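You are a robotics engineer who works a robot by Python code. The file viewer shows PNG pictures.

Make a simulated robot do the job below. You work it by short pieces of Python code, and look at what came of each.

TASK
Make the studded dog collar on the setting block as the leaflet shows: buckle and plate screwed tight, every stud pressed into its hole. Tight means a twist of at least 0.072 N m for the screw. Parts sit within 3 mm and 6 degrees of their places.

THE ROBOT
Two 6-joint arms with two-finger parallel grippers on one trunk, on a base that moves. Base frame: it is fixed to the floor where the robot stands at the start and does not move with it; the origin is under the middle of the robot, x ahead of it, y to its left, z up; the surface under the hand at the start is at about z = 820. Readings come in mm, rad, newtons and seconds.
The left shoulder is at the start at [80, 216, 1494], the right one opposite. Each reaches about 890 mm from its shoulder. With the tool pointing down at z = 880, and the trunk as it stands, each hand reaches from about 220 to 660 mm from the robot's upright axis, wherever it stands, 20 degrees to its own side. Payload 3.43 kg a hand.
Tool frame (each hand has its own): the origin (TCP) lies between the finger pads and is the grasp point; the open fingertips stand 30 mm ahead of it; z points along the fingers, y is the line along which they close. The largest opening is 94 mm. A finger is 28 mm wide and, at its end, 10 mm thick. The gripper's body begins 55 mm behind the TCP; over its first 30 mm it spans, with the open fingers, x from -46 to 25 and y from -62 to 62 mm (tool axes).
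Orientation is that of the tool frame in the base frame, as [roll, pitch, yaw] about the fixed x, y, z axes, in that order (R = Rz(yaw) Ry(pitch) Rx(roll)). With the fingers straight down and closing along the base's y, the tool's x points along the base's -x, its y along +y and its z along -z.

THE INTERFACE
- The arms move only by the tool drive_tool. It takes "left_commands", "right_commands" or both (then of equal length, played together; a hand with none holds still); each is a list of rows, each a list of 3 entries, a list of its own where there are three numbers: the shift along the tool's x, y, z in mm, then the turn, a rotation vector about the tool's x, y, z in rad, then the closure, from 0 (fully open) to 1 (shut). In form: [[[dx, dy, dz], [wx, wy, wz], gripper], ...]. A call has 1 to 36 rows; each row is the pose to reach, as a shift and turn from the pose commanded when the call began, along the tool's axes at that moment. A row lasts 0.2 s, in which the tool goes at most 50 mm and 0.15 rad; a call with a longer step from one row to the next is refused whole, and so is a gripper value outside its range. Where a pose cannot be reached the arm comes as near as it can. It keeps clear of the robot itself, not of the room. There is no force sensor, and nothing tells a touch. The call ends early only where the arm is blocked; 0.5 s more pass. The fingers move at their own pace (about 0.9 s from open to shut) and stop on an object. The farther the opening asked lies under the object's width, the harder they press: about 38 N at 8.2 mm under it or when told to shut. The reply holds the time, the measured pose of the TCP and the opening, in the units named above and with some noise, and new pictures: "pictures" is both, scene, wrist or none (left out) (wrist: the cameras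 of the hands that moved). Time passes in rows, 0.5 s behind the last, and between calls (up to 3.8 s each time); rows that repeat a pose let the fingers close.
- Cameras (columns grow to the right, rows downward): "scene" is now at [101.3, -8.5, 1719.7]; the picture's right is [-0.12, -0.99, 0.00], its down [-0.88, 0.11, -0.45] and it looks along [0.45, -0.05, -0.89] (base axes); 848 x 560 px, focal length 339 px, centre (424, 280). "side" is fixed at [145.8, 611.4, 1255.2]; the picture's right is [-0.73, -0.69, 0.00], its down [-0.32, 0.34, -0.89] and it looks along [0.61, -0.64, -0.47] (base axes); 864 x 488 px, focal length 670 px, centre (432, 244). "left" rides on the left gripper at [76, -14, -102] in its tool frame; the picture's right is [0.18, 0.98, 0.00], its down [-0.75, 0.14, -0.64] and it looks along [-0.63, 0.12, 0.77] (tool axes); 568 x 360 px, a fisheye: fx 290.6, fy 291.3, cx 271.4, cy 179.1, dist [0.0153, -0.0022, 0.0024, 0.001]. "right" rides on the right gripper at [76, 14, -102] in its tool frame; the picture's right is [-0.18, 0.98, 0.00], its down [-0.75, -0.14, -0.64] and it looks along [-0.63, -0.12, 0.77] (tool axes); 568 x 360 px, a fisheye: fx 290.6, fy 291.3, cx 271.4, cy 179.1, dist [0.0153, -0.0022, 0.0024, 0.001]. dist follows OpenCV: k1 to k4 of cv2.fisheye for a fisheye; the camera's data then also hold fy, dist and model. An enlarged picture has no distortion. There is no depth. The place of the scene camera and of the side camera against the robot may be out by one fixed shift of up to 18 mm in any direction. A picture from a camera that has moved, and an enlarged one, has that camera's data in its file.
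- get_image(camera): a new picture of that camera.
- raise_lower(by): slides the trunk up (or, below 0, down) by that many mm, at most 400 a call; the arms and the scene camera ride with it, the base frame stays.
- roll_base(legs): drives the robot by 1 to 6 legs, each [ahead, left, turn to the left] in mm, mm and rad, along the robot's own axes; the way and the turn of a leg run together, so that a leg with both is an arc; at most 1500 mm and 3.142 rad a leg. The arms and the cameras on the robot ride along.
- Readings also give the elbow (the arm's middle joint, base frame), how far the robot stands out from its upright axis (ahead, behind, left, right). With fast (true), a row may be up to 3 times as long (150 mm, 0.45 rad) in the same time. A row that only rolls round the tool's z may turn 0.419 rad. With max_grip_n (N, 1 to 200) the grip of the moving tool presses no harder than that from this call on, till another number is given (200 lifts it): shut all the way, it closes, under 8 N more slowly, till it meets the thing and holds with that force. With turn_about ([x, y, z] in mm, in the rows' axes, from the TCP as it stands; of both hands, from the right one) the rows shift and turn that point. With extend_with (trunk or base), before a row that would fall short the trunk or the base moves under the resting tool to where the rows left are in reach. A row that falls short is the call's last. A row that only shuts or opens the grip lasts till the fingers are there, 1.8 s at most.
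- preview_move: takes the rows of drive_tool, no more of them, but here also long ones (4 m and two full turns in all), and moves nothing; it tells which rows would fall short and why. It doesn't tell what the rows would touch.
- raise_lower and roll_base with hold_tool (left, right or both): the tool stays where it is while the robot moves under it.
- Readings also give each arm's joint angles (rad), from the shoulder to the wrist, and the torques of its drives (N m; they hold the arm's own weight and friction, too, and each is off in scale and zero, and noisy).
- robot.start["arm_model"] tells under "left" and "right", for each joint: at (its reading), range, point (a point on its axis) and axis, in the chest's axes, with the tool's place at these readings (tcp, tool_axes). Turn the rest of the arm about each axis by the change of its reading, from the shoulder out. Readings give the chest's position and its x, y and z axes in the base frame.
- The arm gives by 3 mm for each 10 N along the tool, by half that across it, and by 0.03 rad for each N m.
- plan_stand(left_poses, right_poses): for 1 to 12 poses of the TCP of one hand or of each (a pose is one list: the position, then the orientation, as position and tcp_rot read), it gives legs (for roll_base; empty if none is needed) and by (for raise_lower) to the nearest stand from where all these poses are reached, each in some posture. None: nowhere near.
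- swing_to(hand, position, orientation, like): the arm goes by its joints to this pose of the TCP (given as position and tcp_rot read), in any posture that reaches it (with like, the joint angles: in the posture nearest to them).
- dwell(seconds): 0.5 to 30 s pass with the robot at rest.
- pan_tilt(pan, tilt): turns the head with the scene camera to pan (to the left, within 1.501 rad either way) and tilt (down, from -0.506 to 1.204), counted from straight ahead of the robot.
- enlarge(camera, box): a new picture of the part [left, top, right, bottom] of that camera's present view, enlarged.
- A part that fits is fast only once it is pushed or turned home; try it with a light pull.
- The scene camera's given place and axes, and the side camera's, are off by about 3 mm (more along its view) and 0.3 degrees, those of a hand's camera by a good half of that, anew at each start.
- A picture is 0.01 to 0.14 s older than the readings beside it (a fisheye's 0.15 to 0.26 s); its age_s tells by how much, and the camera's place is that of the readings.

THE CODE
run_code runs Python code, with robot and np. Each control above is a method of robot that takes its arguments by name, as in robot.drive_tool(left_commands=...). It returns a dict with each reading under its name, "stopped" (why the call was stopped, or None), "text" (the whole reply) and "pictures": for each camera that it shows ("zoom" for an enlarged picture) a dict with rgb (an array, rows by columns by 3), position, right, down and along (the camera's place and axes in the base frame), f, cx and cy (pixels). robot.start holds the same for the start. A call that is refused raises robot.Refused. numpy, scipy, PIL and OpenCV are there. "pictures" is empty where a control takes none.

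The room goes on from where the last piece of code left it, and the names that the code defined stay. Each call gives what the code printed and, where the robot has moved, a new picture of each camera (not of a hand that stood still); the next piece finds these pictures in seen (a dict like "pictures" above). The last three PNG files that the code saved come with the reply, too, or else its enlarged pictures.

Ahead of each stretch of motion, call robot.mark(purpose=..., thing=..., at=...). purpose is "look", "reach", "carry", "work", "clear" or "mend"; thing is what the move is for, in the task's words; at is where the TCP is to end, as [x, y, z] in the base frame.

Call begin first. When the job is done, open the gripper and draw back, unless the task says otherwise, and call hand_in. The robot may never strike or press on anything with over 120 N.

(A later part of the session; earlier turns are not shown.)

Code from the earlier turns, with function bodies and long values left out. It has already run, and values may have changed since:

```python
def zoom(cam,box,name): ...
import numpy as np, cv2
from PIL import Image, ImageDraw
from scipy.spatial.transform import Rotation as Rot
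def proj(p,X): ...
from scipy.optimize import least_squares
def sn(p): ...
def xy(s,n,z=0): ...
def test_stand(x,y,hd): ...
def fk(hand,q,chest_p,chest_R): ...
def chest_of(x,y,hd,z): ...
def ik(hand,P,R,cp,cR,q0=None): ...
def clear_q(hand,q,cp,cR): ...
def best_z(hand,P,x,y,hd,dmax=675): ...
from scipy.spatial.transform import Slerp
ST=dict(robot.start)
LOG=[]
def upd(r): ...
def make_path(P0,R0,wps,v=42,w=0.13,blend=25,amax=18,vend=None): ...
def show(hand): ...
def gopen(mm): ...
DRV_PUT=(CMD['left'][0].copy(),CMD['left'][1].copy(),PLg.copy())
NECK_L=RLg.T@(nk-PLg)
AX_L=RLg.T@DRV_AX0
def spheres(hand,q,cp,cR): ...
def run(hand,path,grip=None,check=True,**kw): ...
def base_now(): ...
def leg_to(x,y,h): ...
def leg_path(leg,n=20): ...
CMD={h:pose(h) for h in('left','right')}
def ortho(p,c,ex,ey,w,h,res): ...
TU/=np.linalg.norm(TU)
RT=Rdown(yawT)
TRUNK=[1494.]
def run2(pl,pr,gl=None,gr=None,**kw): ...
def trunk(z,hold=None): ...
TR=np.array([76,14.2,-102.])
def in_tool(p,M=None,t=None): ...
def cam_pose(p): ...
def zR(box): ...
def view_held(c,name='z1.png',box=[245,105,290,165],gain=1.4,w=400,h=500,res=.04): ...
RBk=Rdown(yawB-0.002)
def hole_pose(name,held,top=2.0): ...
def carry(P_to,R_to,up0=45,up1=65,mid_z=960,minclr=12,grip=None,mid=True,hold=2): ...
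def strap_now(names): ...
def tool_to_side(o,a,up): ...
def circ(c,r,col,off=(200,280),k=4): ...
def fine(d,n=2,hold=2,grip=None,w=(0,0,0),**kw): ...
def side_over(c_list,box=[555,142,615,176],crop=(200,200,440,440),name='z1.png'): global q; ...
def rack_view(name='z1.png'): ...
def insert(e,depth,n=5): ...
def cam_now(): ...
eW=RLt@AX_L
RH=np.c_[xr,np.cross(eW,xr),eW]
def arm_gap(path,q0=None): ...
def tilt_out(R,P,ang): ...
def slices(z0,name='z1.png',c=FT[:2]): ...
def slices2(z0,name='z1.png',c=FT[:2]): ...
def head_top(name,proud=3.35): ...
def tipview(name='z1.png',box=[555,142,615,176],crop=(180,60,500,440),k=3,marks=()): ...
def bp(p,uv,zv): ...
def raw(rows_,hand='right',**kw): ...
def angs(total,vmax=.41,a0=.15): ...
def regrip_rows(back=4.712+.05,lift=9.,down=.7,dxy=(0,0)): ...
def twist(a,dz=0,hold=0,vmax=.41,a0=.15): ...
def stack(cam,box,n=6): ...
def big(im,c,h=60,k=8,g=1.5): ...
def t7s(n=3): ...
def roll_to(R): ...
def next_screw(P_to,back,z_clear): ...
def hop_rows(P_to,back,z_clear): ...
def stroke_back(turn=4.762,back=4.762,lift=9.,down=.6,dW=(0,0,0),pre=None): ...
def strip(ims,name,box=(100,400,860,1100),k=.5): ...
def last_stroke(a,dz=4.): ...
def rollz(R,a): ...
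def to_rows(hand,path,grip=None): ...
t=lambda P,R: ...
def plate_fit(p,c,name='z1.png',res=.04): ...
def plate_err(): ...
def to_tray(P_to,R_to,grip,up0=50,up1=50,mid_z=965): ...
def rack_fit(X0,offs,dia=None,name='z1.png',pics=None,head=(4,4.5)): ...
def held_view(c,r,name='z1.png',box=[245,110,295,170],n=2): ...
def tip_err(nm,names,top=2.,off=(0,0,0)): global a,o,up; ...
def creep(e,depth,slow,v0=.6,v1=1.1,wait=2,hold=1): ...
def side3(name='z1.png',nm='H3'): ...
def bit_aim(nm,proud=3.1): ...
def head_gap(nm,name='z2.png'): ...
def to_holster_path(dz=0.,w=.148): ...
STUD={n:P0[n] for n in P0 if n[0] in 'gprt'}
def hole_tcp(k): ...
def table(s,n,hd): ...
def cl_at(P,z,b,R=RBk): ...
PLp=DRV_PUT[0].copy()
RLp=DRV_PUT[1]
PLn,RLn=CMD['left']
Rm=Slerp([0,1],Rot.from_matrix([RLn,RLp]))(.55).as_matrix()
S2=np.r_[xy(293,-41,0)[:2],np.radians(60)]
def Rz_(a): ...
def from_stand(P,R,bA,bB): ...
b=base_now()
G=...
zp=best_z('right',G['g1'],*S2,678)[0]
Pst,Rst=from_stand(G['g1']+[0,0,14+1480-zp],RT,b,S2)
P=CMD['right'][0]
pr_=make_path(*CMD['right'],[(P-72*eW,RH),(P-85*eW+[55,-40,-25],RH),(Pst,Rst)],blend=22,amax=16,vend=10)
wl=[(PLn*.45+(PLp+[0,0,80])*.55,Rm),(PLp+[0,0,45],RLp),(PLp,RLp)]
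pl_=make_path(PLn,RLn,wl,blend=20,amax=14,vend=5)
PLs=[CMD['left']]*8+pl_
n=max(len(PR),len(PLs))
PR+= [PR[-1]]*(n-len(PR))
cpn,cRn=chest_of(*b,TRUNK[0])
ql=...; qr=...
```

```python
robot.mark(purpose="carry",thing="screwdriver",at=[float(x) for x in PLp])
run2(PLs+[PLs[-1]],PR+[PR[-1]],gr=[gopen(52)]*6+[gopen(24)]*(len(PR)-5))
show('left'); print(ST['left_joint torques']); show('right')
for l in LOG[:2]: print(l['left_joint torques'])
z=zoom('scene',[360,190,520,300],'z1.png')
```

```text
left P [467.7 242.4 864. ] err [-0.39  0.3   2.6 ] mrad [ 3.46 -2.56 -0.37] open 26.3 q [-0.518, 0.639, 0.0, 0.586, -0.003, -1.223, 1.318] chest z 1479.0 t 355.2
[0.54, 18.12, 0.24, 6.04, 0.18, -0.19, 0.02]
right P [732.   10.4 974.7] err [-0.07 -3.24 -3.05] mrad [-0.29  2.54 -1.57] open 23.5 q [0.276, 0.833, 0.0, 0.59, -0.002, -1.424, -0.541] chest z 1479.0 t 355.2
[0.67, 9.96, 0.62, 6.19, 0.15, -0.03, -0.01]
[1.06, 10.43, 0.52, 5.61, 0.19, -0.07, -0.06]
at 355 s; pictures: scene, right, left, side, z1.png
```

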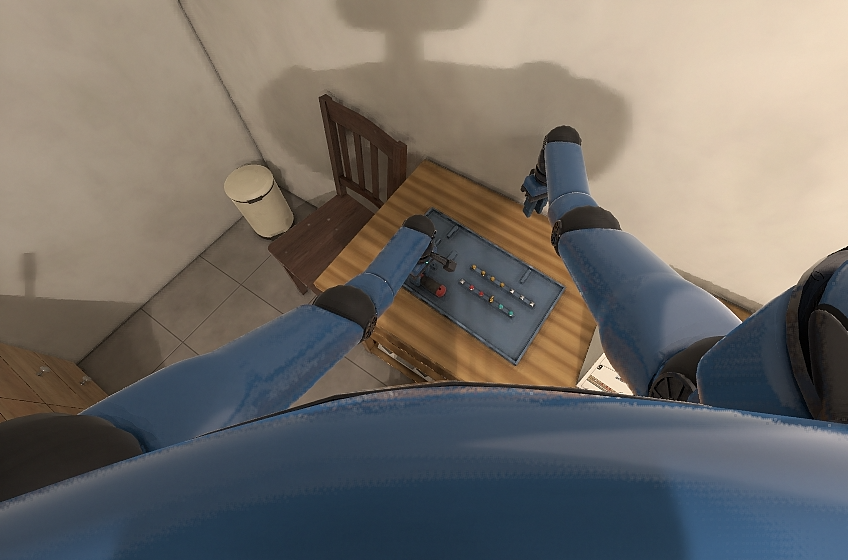

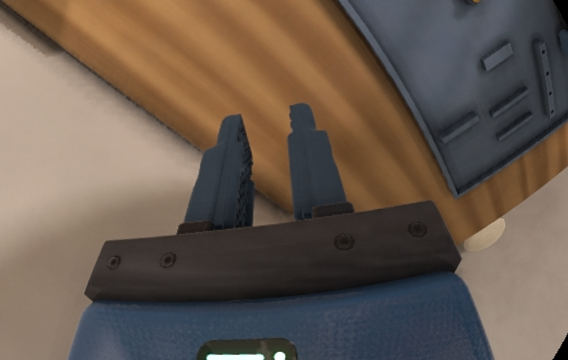

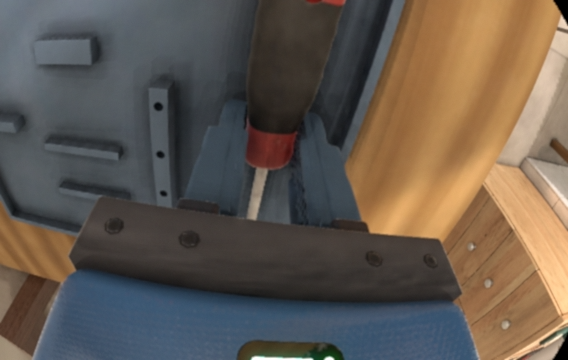

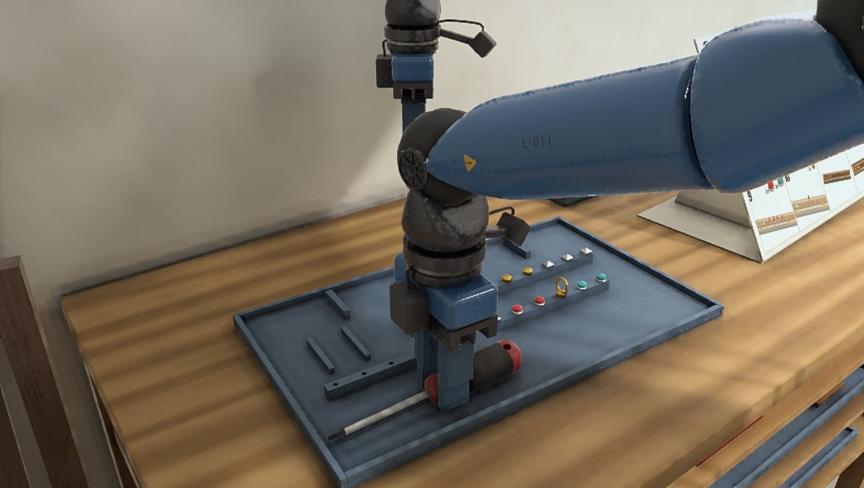

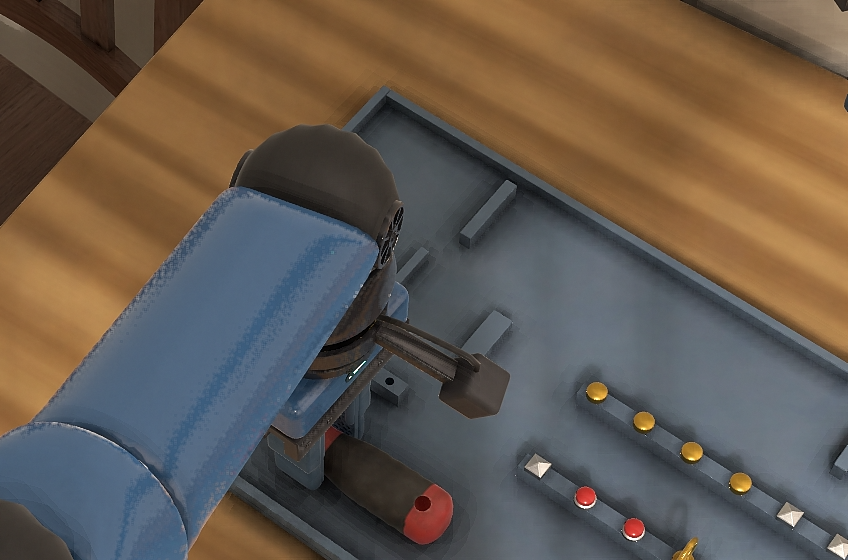

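```python
a0=robot.start['pictures']['side']['rgb']; a1=seen['side']['rgb']
box=(290,320,560,470)
Image.fromarray(np.vstack([np.array(Image.fromarray(x).crop(box).resize((1080,600),Image.BICUBIC)) for x in (a0,a1)])).save('z1.png')
```

```text
at 355 s; pictures: z1.png
```

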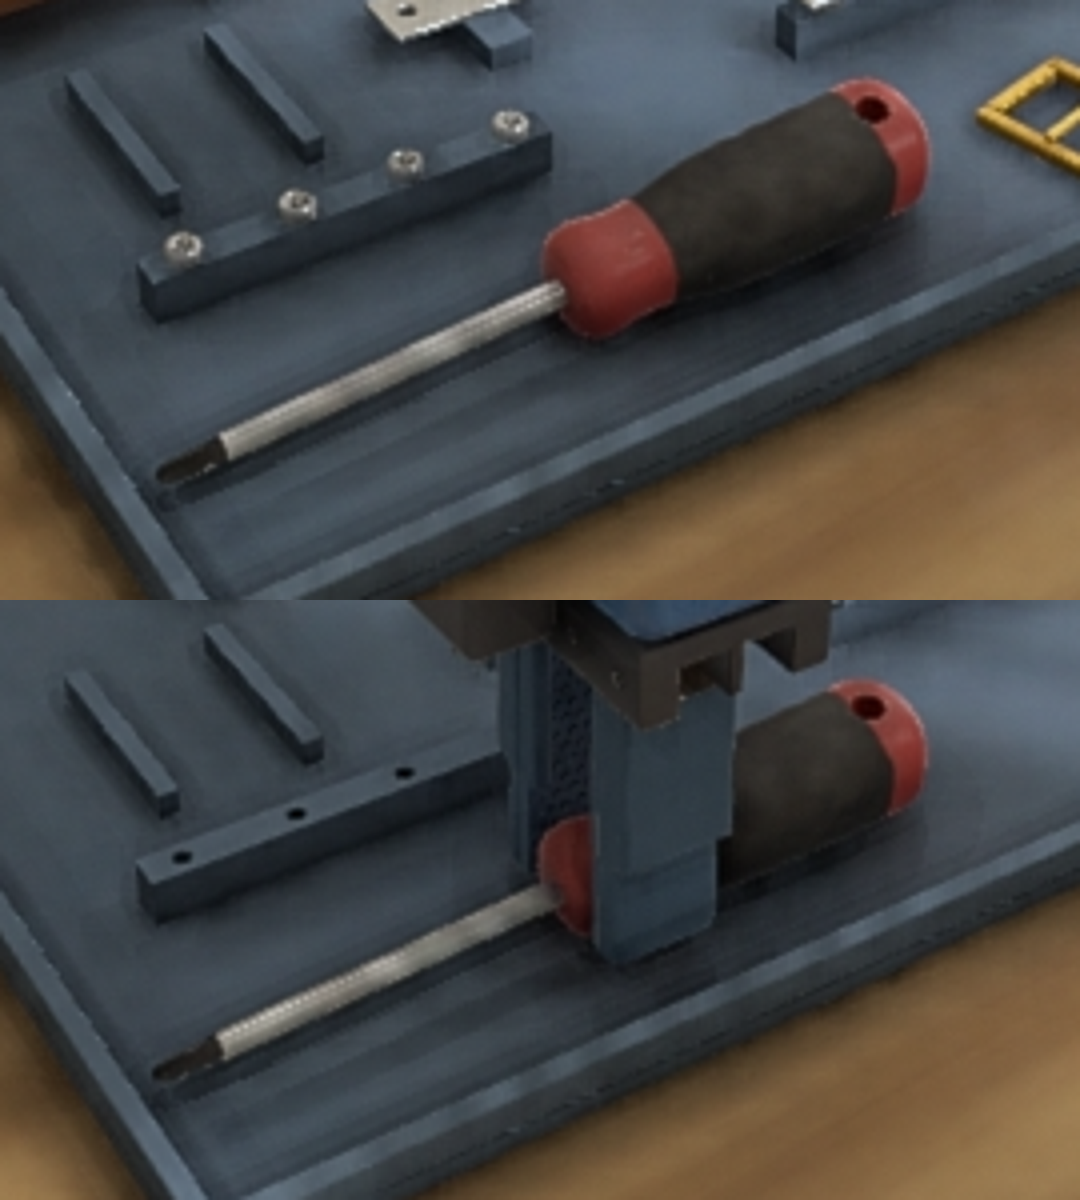

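```python
robot.mark(purpose="clear",thing="screwdriver",at=[float(x) for x in PLn])
pl_=make_path(*CMD['left'],[(PLp+[0,0,60],RLp),(PLn*.5+(PLp+[0,0,90])*.5,Rm),(PLn,RLn)],blend=20,amax=16,vend=12)
run('left',[CMD['left']]+pl_,gopen(44)); show('left')
leg=leg_to(*S2); print(leg)
try: print(test_stand(S2[0],S2[1],S2[2]))
except Exception as e: print('ts',e)
qr=np.array(ST['right_joint angles']); ql=np.array(ST['left_joint angles'])
for bb in leg_path(leg,10):
    cp_,cR_=chest_of(*bb,TRUNK[0]); print(sn(np.r_[bb[:2],0]).round(),round(np.degrees(bb[2])),round(clear_q('right',qr,cp_,cR_)),round(clear_q('left',ql,cp_,cR_)),sn(fk('right',qr,cp_,cR_)[0]).round() if True else '')
print(ST['stands out'])
```

```text
left P [ 354.1  343.8 1018. ] err [-0.9 -1.2  0. ] mrad [-2.39 -0.57  1.36] open 44.4 q [0.096, 0.232, 0.0, 1.484, 0.923, -1.841, 1.546] chest z 1479.0 t 358.9
[-255.40503087195938, -163.16540646444636, 0.5321975511965976]
(-150, -225, -30)
[ -6. -28.] 30 204 561 [-135.  721.]
[ 26. -37.] 33 205 558 [-146.  703.]
[ 59. -45.] 36 206 553 [-157.  684.]
[ 92. -50.] 40 207 549 [-166.  665.]
[126. -54.] 43 208 544 [-175.  645.]
[159. -55.] 46 209 539 [-182.  624.]
[193. -54.] 50 210 534 [-188.  603.]
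[227. -52.] 53 211 528 [-192.  582.]
[260. -47.] 57 212 523 [-196.  561.]
[293. -41.] 60 213 517 [-198.  540.]
[708.0, 397.0, 352.0, 433.0]
at 359 s; pictures: scene, left, side
```

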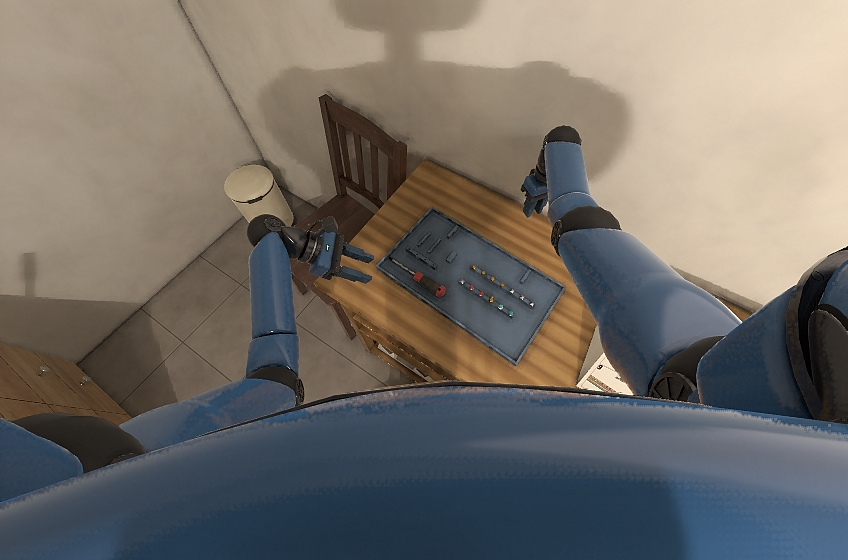

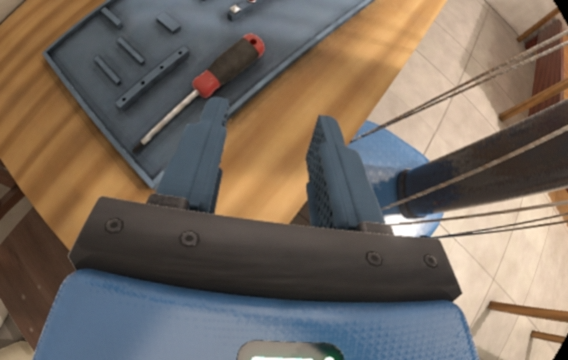

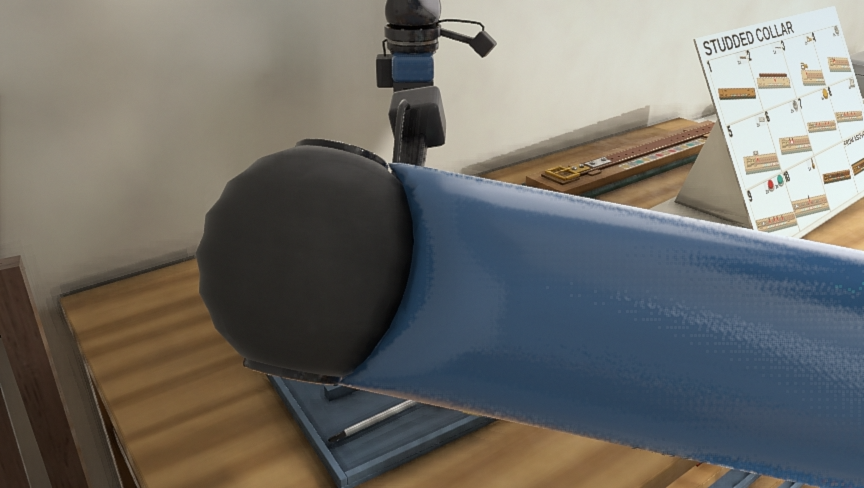

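```python
S2=np.r_[xy(293,-43,0)[:2],np.radians(60)]
b0=base_now().copy(); leg=leg_to(*S2)
robot.mark(purpose="reach",thing="gold stud",at=[float(x) for x in G['g1']])
r=upd(robot.roll_base(legs=[[float(x) for x in leg]]))
print(r['text'][:300]); b1=base_now().copy(); print(b1,sn(np.r_[b1[:2],0]),np.degrees(b1[2]))
for h in('left','right'): CMD[h]=from_stand(*CMD[h],b1,b0); show(h)
```

```text
time: 361.4
left_position: [67.9, 199.6, 1016.3]
left_tcp_rot: [3.136, -0.911, -0.656]
left_opening: 44.4
left_joint angles: [0.094, 0.234, 0.0, 1.482, 0.922, -1.84, 1.545]
left_joint torques: [0.95, 13.08, 0.86, 5.54, 1.09, -0.24, -0.03]
left_elbow: [-194.9, 4.4, 1132.5]
right_position: [561.1, 101
[ -96.2  -281.7     1.04] [294.28 -44.82] 59.816793811657945
left P [  67.9  199.6 1016.3] err [ 3.26  0.51 -1.7 ] mrad [-4.81 -0.62 -2.59] open 44.4 q [0.094, 0.234, 0.0, 1.482, 0.922, -1.84, 1.545] chest z 1479.4 t 361.4
right P [561.1 101.4 973.8] err [ 3.7  -1.93 -3.95] mrad [-3.72  1.59 -1.57] open 23.5 q [0.276, 0.833, 0.0, 0.59, -0.002, -1.424, -0.541] chest z 1479.4 t 361.4
at 361 s; pictures: scene, right, left, side
```

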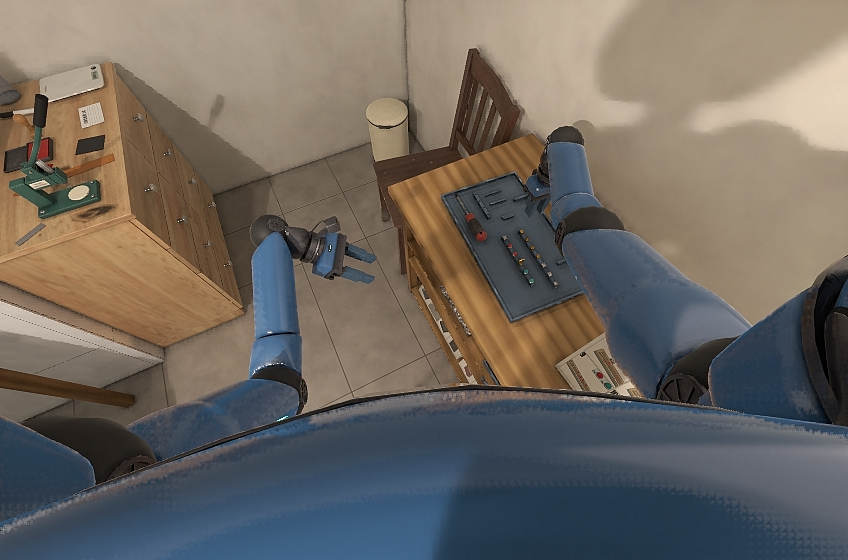

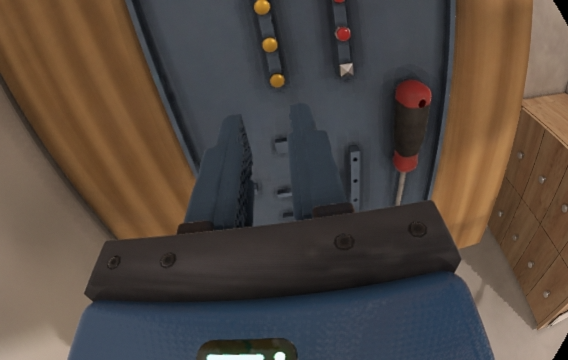

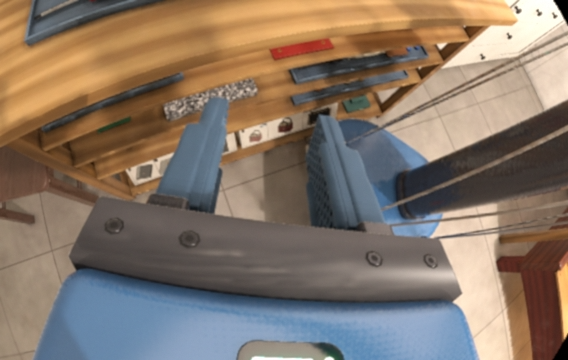

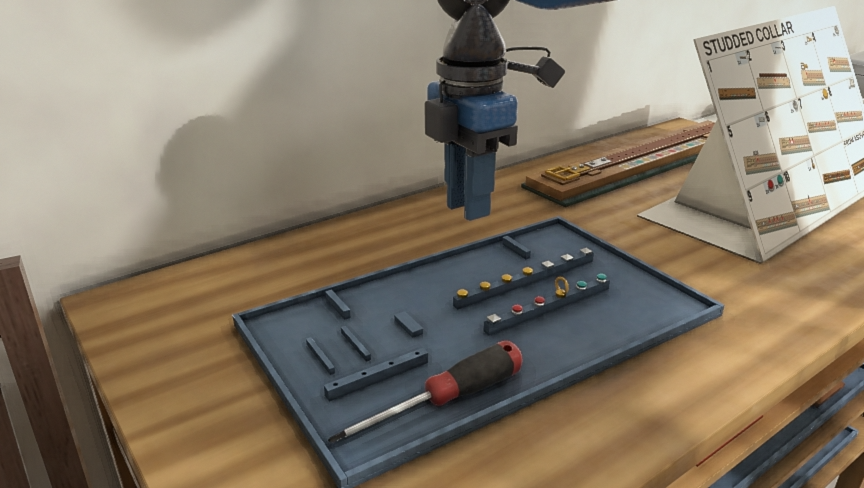

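```python
za=stack('side',[440,250,584,331],3); Image.fromarray(np.clip(za['rgb']*1.3,0,255).astype(np.uint8)).resize((1728,976),Image.BICUBIC).save('z1.png')
zb=stack('right',[235,0,375,100],2); Image.fromarray(zb['rgb']).resize((1136,1136),Image.BICUBIC).save('z2.png')
zc=stack('side',[700,60,864,240],2); Image.fromarray(zc['rgb']).resize((1728,976),Image.BICUBIC).save('z3.png')
```

```text
at 361 s; pictures: z1.png, z2.png, z3.png
```

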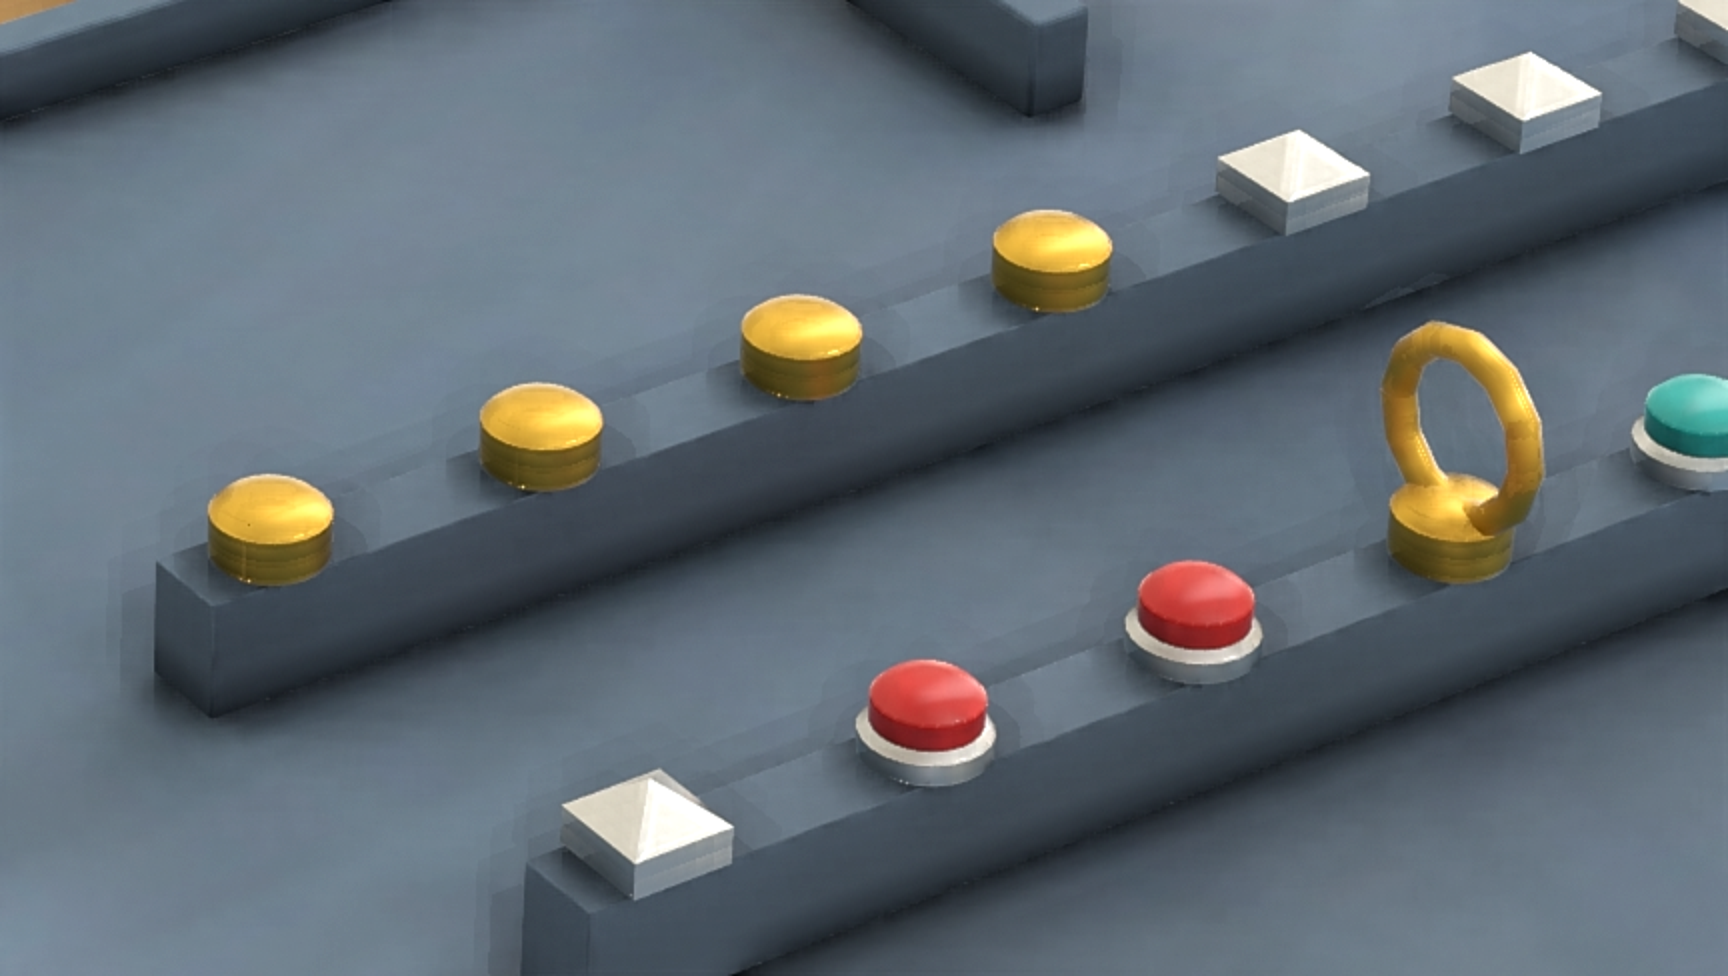

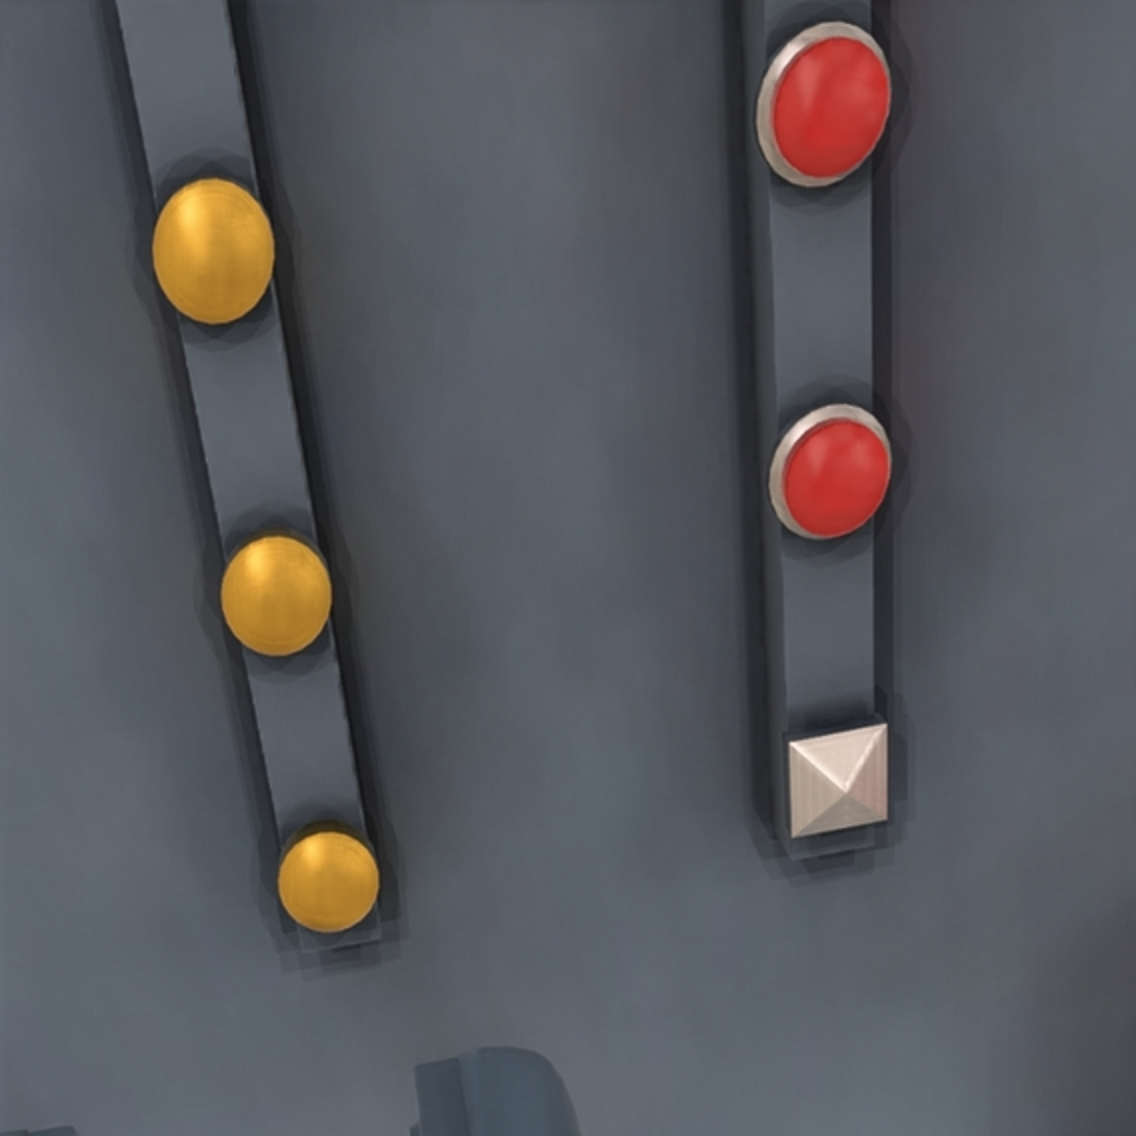

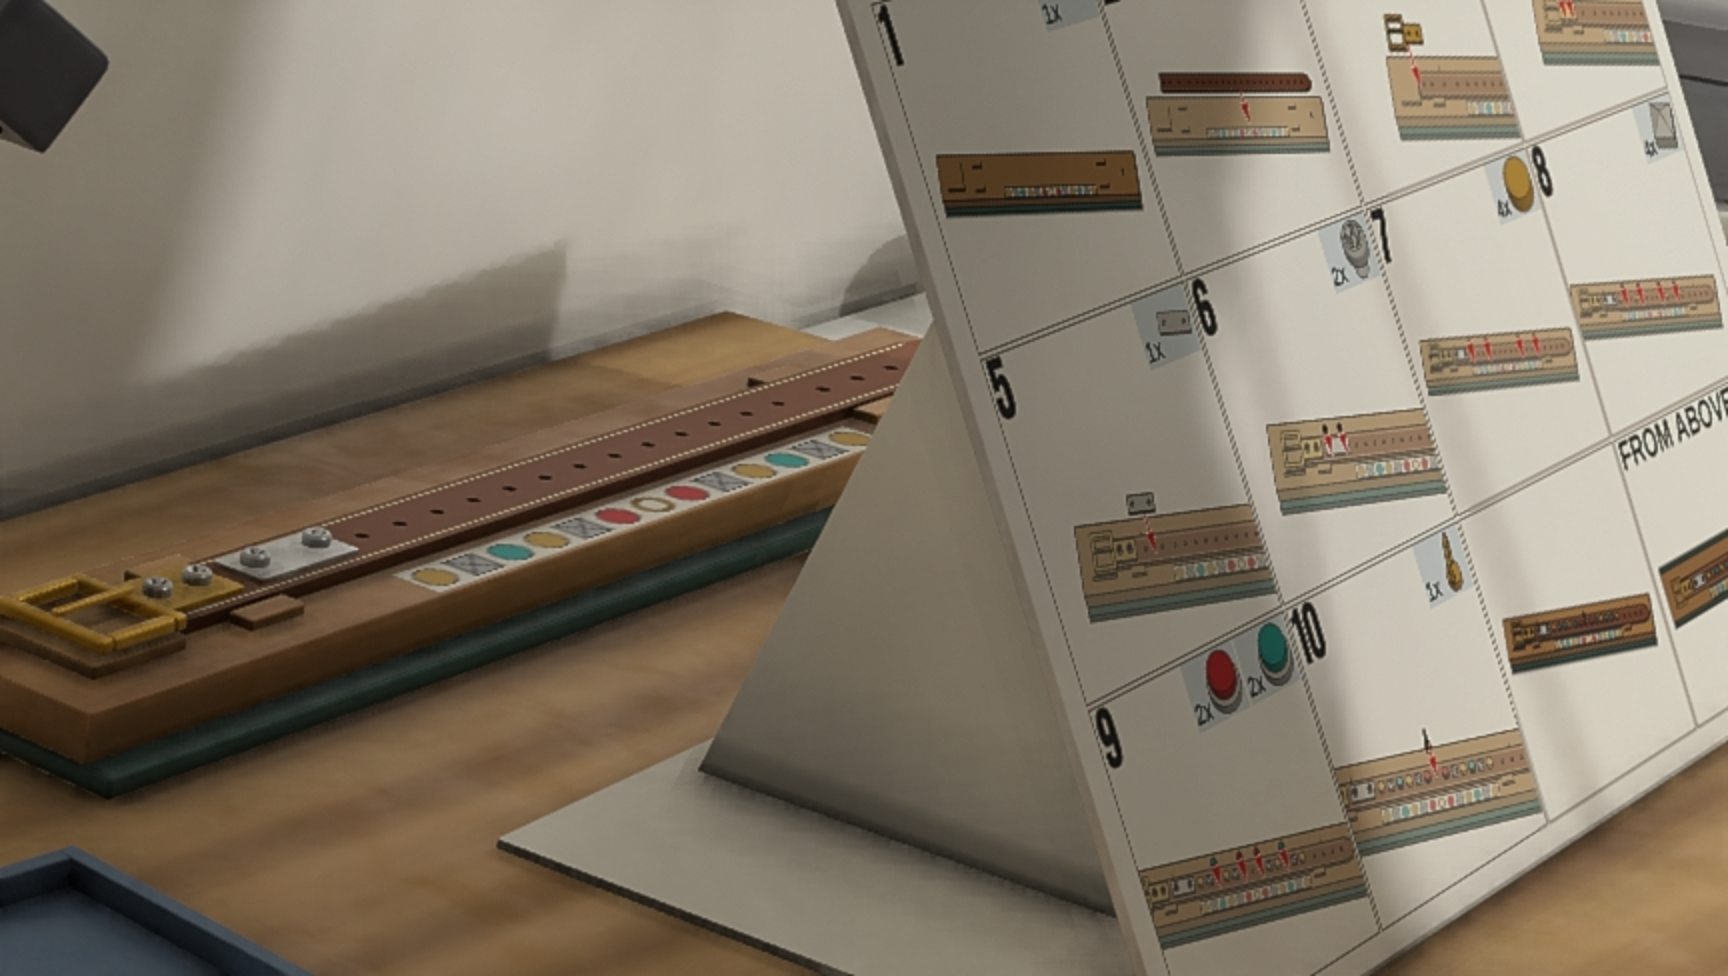

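```python
RACK={'A':['g1','g2','g3','g4','p1','p2','p3'],'B':['p4','r1','r2','ring','t1','t2']}
TAKEN=set()
def contour(kind):
    """model edge points and outward normals in the rack's (or strap's) axes: x along, y across, z up"""
    if kind=='p':
        t=np.linspace(-4.3,4.3,10); pts=[];ns=[]
        for n in((1,0),(-1,0),(0,1),(0,-1)):
            for u in t: pts.append((5.5*n[0]-u*n[1],5.5*n[1]+u*n[0],3.3)); ns.append((n[0],n[1],0))
        return np.array(pts),np.array(ns,float)
    r,h={'g':(5.5,4.),'h':(2.65,0.),'s':(2.3,0.),'r':(5.1,4.4),'t':(5.1,4.4)}[kind]; t=np.linspace(0,2*np.pi,40,endpoint=False)
    if kind in'rt': t=np.linspace(1.3,2*np.pi-1.3,28)
    n=np.c_[np.cos(t),np.sin(t),0*t]; return n*r+[0,0,h],n
def sample(p,uv):
    uv=(uv-.5).astype(np.float32); sh=uv.shape[:-1]
    return cv2.remap(p['f32'],uv[...,0].reshape(sh[0],-1),uv[...,1].reshape(sh[0],-1),cv2.INTER_CUBIC).reshape(*sh,3)
def prep(p):
    q=in_tool(p); q['f32']=cv2.GaussianBlur(np.log(p['rgb'].astype(np.float32)+25),(0,0),.7); return q
def edge_fit(pics,feats,o,a0,up,coarse=3.5,zprior=2.,keep=None,verbose=True):
    """feats: list of (kind, place along a). Returns o, a in the camera-tool frame"""
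    qs=[prep(p) for p in pics]; L=[];N=[];ID=[]
    for i,(k,s_) in enumerate(feats):
        c,n=contour(k); L.append(c+[s_,0,0]); N.append(n); ID+=[i]*len(c)
    L=np.vstack(L);N=np.vstack(N);ID=np.array(ID); o0=np.array(o,float); sd=np.cross(up,a0); sm=np.mean([f[1] for f in feats])
    def frame(x):
        an=a0+x[3]/1e3*sd+x[4]/1e3*up; an/=np.linalg.norm(an); b_=np.cross(up,an); b_/=np.linalg.norm(b_); return o0+sm*a0+x[:3]-sm*an,np.c_[an,b_,np.cross(an,b_)]
    def vis(q,X,m=12):
        uv=proj(q,X); ok=(uv.min(-1)>m)&(uv.max(-1)<568-m)
        return ok if keep is None else ok&keep(X)
    x=np.zeros(5)
    if coarse:
        on,F=frame(x); X=on+L@F.T; Nw=N@F.T; best=None
        for dz in(-2,0,2):
            g=np.arange(-coarse,coarse+.01,.25); D=np.array([(u,v,dz) for u in g for v in g]); sc=np.zeros(len(D))
            for q in qs:
                ok=vis(q,X,40)
                if ok.sum()<5: continue
                Y=X[ok][None]+D[:,None]; d=sample(q,proj(q,Y+.25*Nw[ok]))-sample(q,proj(q,Y-.25*Nw[ok])); sc+=np.sqrt(np.linalg.norm(d,axis=-1)).sum(1)
            i=sc.argmax()
            if best is None or sc[i]>best[0]: best=(sc[i],D[i])
        x[:3]=best[1]
    for w in(.7,.5,.35,.3):
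        on,F=frame(x); X=on+L@F.T; Nw=N@F.T; t=np.arange(-w,w+.001,.025); ob=[]
        for q in qs:
            ok=np.where(vis(q,X))[0]
            if len(ok)<5: continue
            Y=X[ok][:,None]+t[None,:,None]*Nw[ok][:,None]; g=np.linalg.norm(sample(q,proj(q,Y+.08*Nw[ok][:,None]))-sample(q,proj(q,Y-.08*Nw[ok][:,None])),axis=-1)
            j=g.argmax(1); good=(j>0)&(j<len(t)-1)&(g.max(1)>.06)
            for i_,j_ in zip(np.where(good)[0],j[good]):
                d=Y[i_,j_]-TR; ob.append((ok[i_],*d,min(g[i_,j_]/.3,1)))
        ob=np.array(ob); I=ob[:,0].astype(int); Dv=ob[:,1:4]
        def f(x):
            on,F=frame(x); X=on+L[I]@F.T; k=((X-TR)@F[:,2])/(Dv@F[:,2]); r=((TR+Dv*k[:,None]-X)*(N[I]@F.T)).sum(1)
            return np.r_[r*ob[:,4]/.08,x[3]/10,x[4]/.7,x[2]/zprior]
        s=least_squares(f,x,loss='soft_l1'); x=s.x
    on,F=frame(x); r=s.fun[:-3]*.08/ob[:,4]
    if verbose: print('fit',[(feats[i],int((ID[I]==i).sum()),round(float(np.median(r[ID[I]==i])),2)) for i in range(len(feats)) if (ID[I]==i).any()],'mad',round(float(np.median(abs(r))),3),'turn',x[3:].round(1),'o',on)
    edge_fit.last=(qs,on+L@F.T)
    return on,F[:,0]
def overlay(o,a,up,name='z1.png',x0=-12,x1=76,res=.06):
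    qs,X=edge_fit.last; b_=np.cross(a,up); h=int((x1-x0)/res); ims=[]
    for q in qs[:2]:
        c=o+(x0+x1)/2*a+3.5*up; im=ortho(q,c,b_,-a,400,h,res).copy()
        k=((c-TR)@up)/((X-TR)@up); Y=TR+(X-TR)*k[:,None]-c
        for y in Y: cv2.circle(im,(int(round(200+y@b_/res-.5)),int(round(h/2-y@a/res-.5))),1,(0,255,0),-1)
        ims.append(im)
    Image.fromarray(np.hstack(ims)).save(name)
def stud_fit(nm,guess=None,name='z1.png',own=True,**kw):
    pics=[zR([215,0,320,105]),zR([225,65,325,165])]; P,R=cam_pose(pics[0]); up=R.T@[0,0,1.]
    row=RACK['A' if nm in RACK['A'] else 'B']; i=row.index(nm); feats=[]
    for j in range(i if own else i+1,min(i+3,len(row))):
        n=row[j]
        if n in TAKEN: feats.append(('h',32*(j-i)))
        elif n!='ring': feats.append((n[0],32*(j-i)))
    o=R.T@(SW[nm]-P) if guess is None else guess
    o,a=edge_fit(pics,feats,o,R.T@TU,up,**kw); print('world',P+R@o)
    if name: overlay(o,a,up,name)
    return o,a,up
SW={nm:G[nm]+RT@np.array([-2.3,-1.04,32.3]) for nm in G}
zp=best_z('right',G['g1']+5*TU,*base_now(),678)[0]; print(zp)
trunk(1388); show('right')
o,a,up=stud_fit('g1',coarse=7)
```

```text
1387.4341969156426
trunk 1388.0 t 363.1
right P [560.2  98.2 883.8] err [ 2.8  -5.13 -1.95] mrad [-3.05  0.19 -0.57] open 23.5 q [0.276, 0.831, 0.0, 0.593, -0.002, -1.426, -0.541] chest z 1388.1 t 363.1
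fit [(('g', 0), 21, -0.0), (('g', 32), 46, 0.09), (('g', 64), 26, 0.13)] mad 0.098 turn [2.5 0.1] o [-10.65   2.83  43.22]
world [561.97 108.75 840.93]
at 363 s; pictures: scene, right, left, side, z1.png
```

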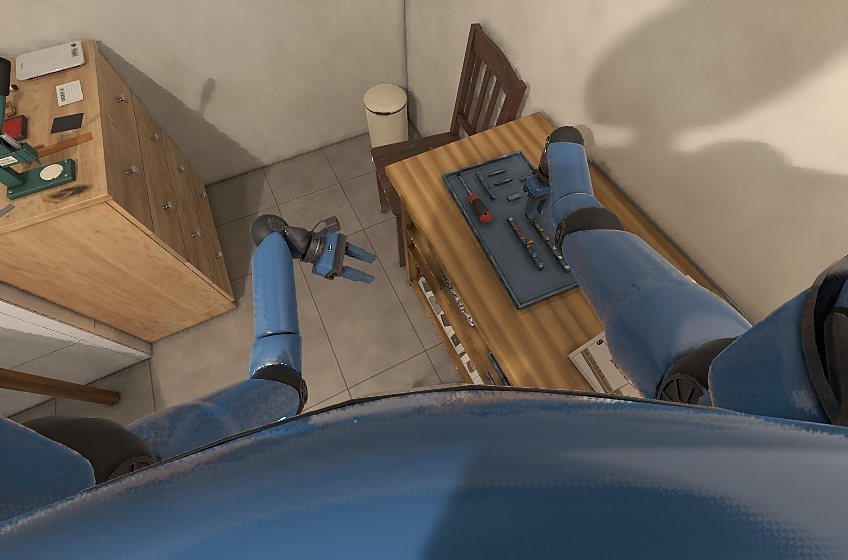

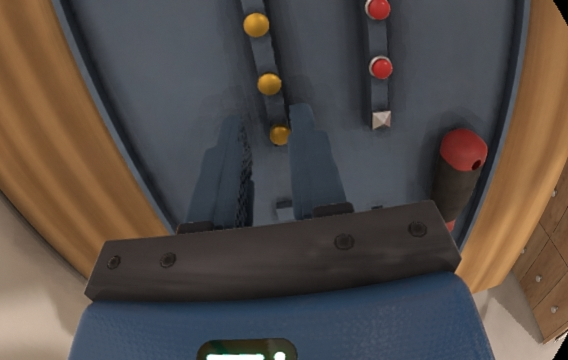

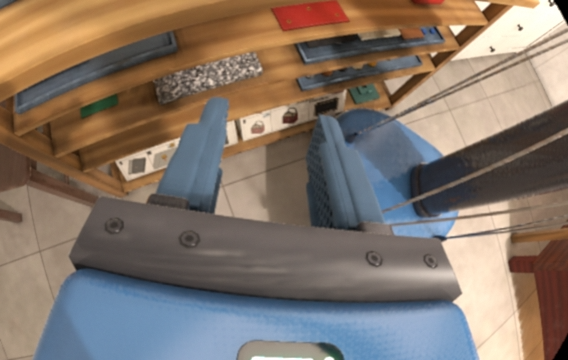

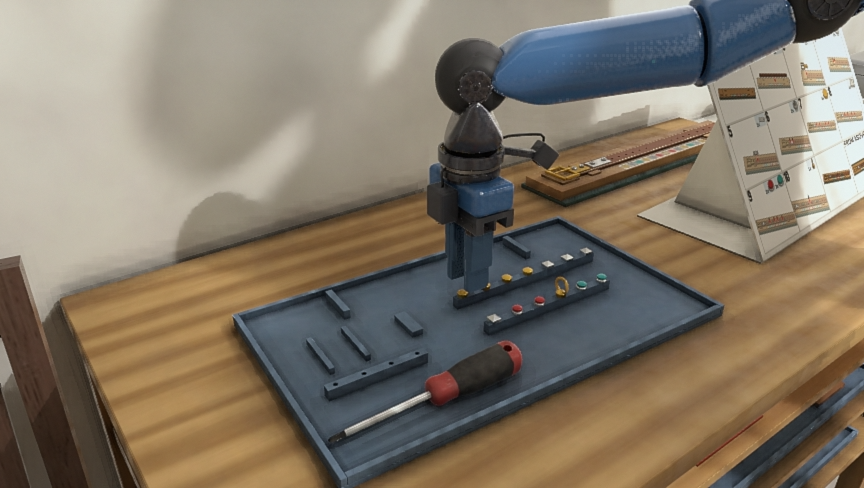

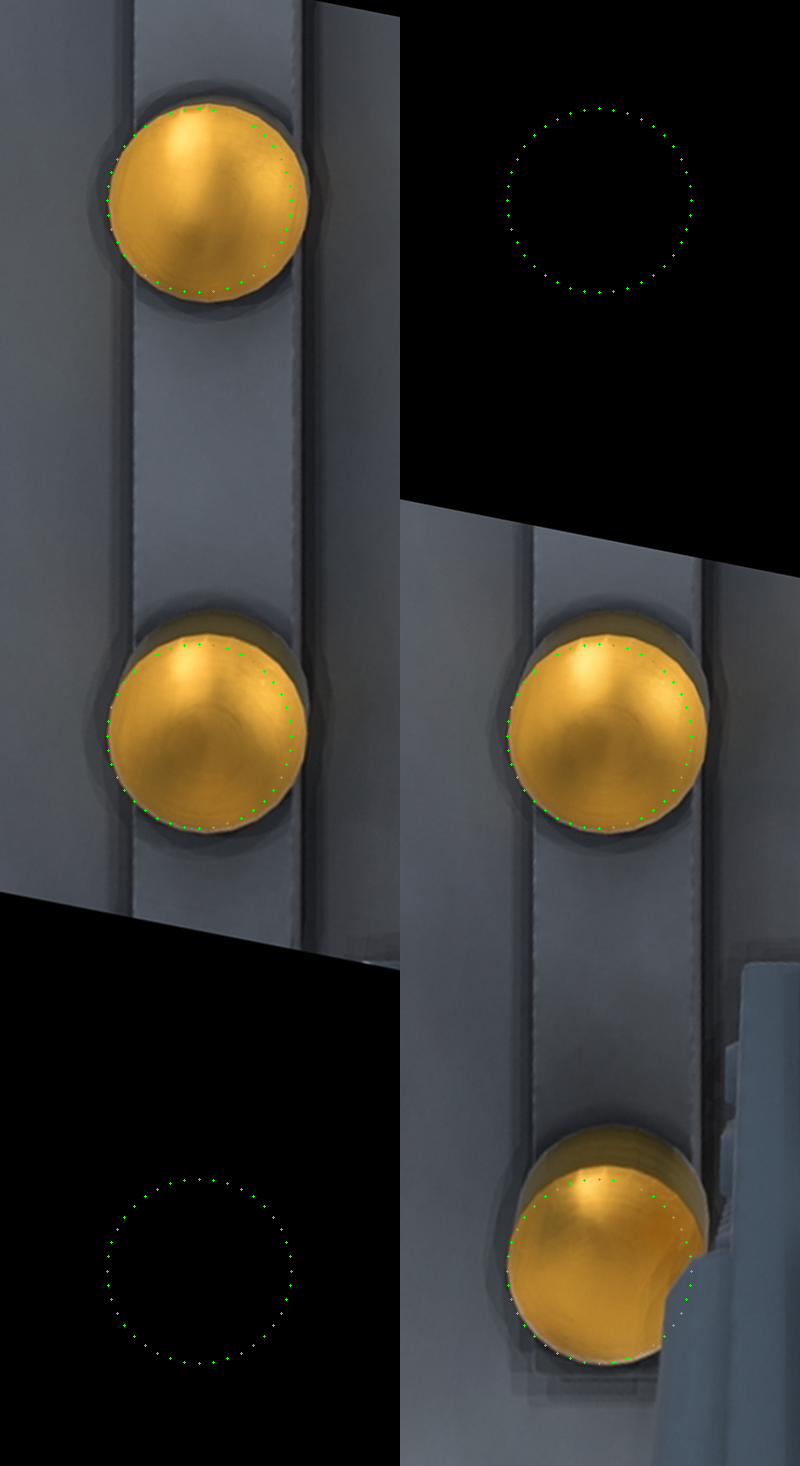

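```python
DIM={'g':(6.,4.4),'p':(5.7,3.6),'r':(5.5,4.8),'t':(5.5,4.8),'h':(2.65,0.),'s':(2.3,0.)}
def contour(kind):
    r,h=DIM[kind]
    if kind=='p':
        t=np.linspace(-4.3,4.3,10); pts=[];ns=[]
        for n in((1,0),(-1,0),(0,1),(0,-1)):
            for u in t: pts.append((r*n[0]-u*n[1],r*n[1]+u*n[0],h)); ns.append((n[0],n[1],0))
        return np.array(pts),np.array(ns,float)
    t=np.linspace(0,2*np.pi,40,endpoint=False)
    if kind in'rt': t=np.linspace(1.3,2*np.pi-1.3,28)
    n=np.c_[np.cos(t),np.sin(t),0*t]; return n*r+[0,0,h],n
o,a,up=stud_fit('g1',guess=o+[.3,.5,0],coarse=1.5)
qs,X=edge_fit.last; q=qs[1]; b_=np.cross(a,up)
for k in(0,32):
    for h_ in (4.4,):
        t=np.arange(-1.5,1.5,.02); Y=o+(k+6+t[:,None])*a; v=sample(q,proj(q,Y[None]))[0]; g=np.linalg.norm(v[6:]-v[:-6],axis=1); j=np.argsort(-g)[0]
        d=t[j+3]; print('bottom edge off by',d,'-> extra wall height',d*(o[2]+102)/(76-o[0]-k-6))
```

```text
fit [(('g', 0), 33, -0.0), (('g', 32), 78, -0.02), (('g', 64), 38, -0.01)] mad 0.02 turn [ 1.5 -0.2] o [-10.95   3.21  44.69]
world [561.68 109.13 839.45]
bottom edge off by -0.09999999999999876 -> extra wall height -0.1812028000887607
bottom edge off by -1.44 -> extra wall height -4.315051848087
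at 363 s; pictures: z1.png
```

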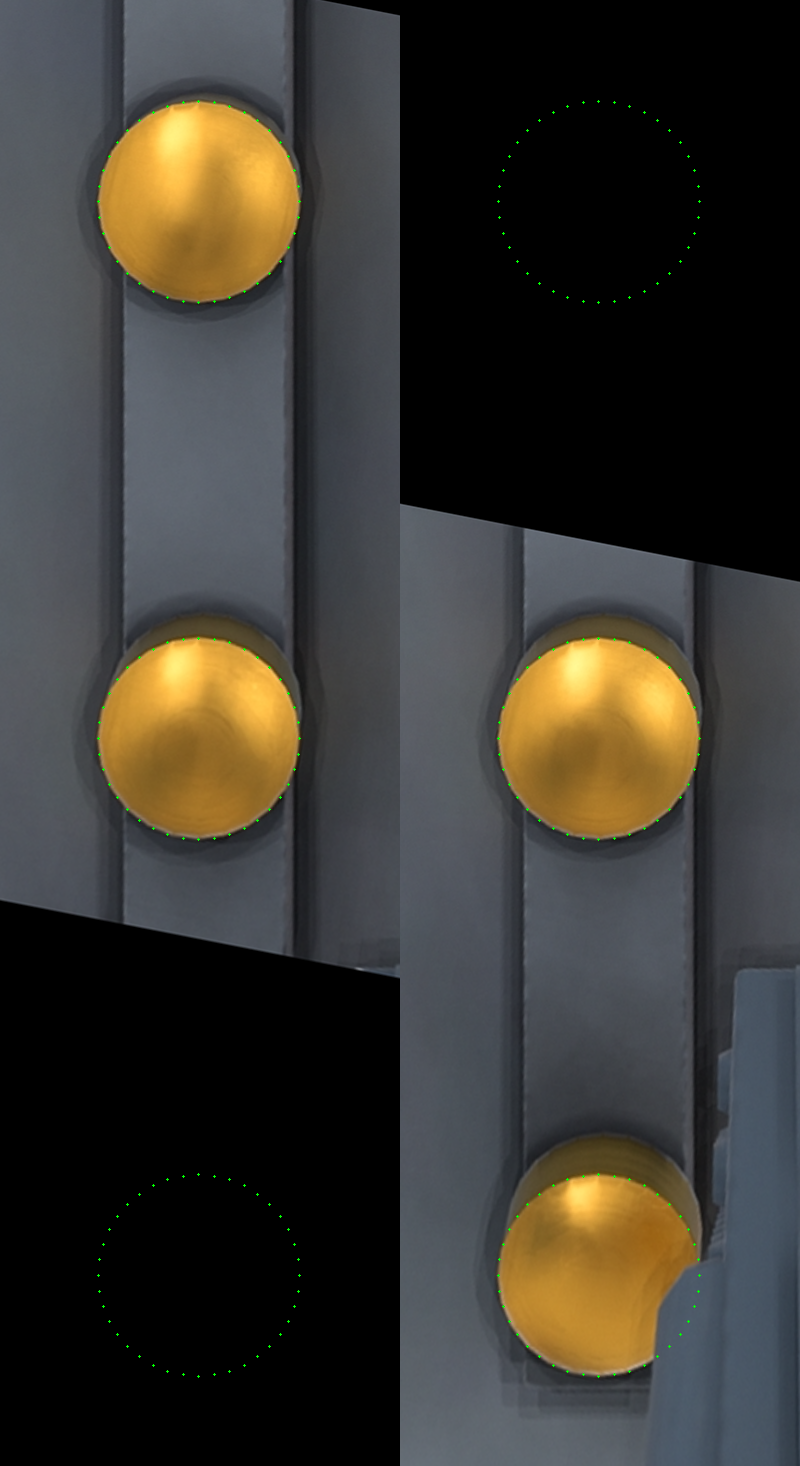

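```python
DIM['g']=(6.,4.2); o=o-[0,0,.2]
def to_grip(o,hx,zb=32.4):
    dd=o-np.array([hx,-1.04,zb]); print('move',dd)
    fine(dd,n=3 if dd[2]>6 else 2,hold=2); return o-dd
g_=to_grip(o,-7.3)
o,a,up=stud_fit('g1',guess=g_,coarse=1.5)
```

```text
move [-3.65  4.25 12.09]
right P [559.4 103.5 868.9] err [ 5.18 -4.44 -4.76] mrad [-3.05  0.19 -0.57] open 23.5 q [0.267, 0.876, 0.0, 0.463, -0.002, -1.34, -0.532] chest z 1388.1 t 364.2
[0.32, 19.91, 1.67, 7.9, -0.05, -0.24, -0.08]
fit [(('g', 0), 40, 0.0), (('g', 32), 78, -0.02), (('g', 64), 39, -0.02)] mad 0.023 turn [ 2.  -0.3] o [-8.13 -0.47 32.27]
world [561.83 109.81 838.08]
at 364 s; pictures: scene, right, side, z1.png
```

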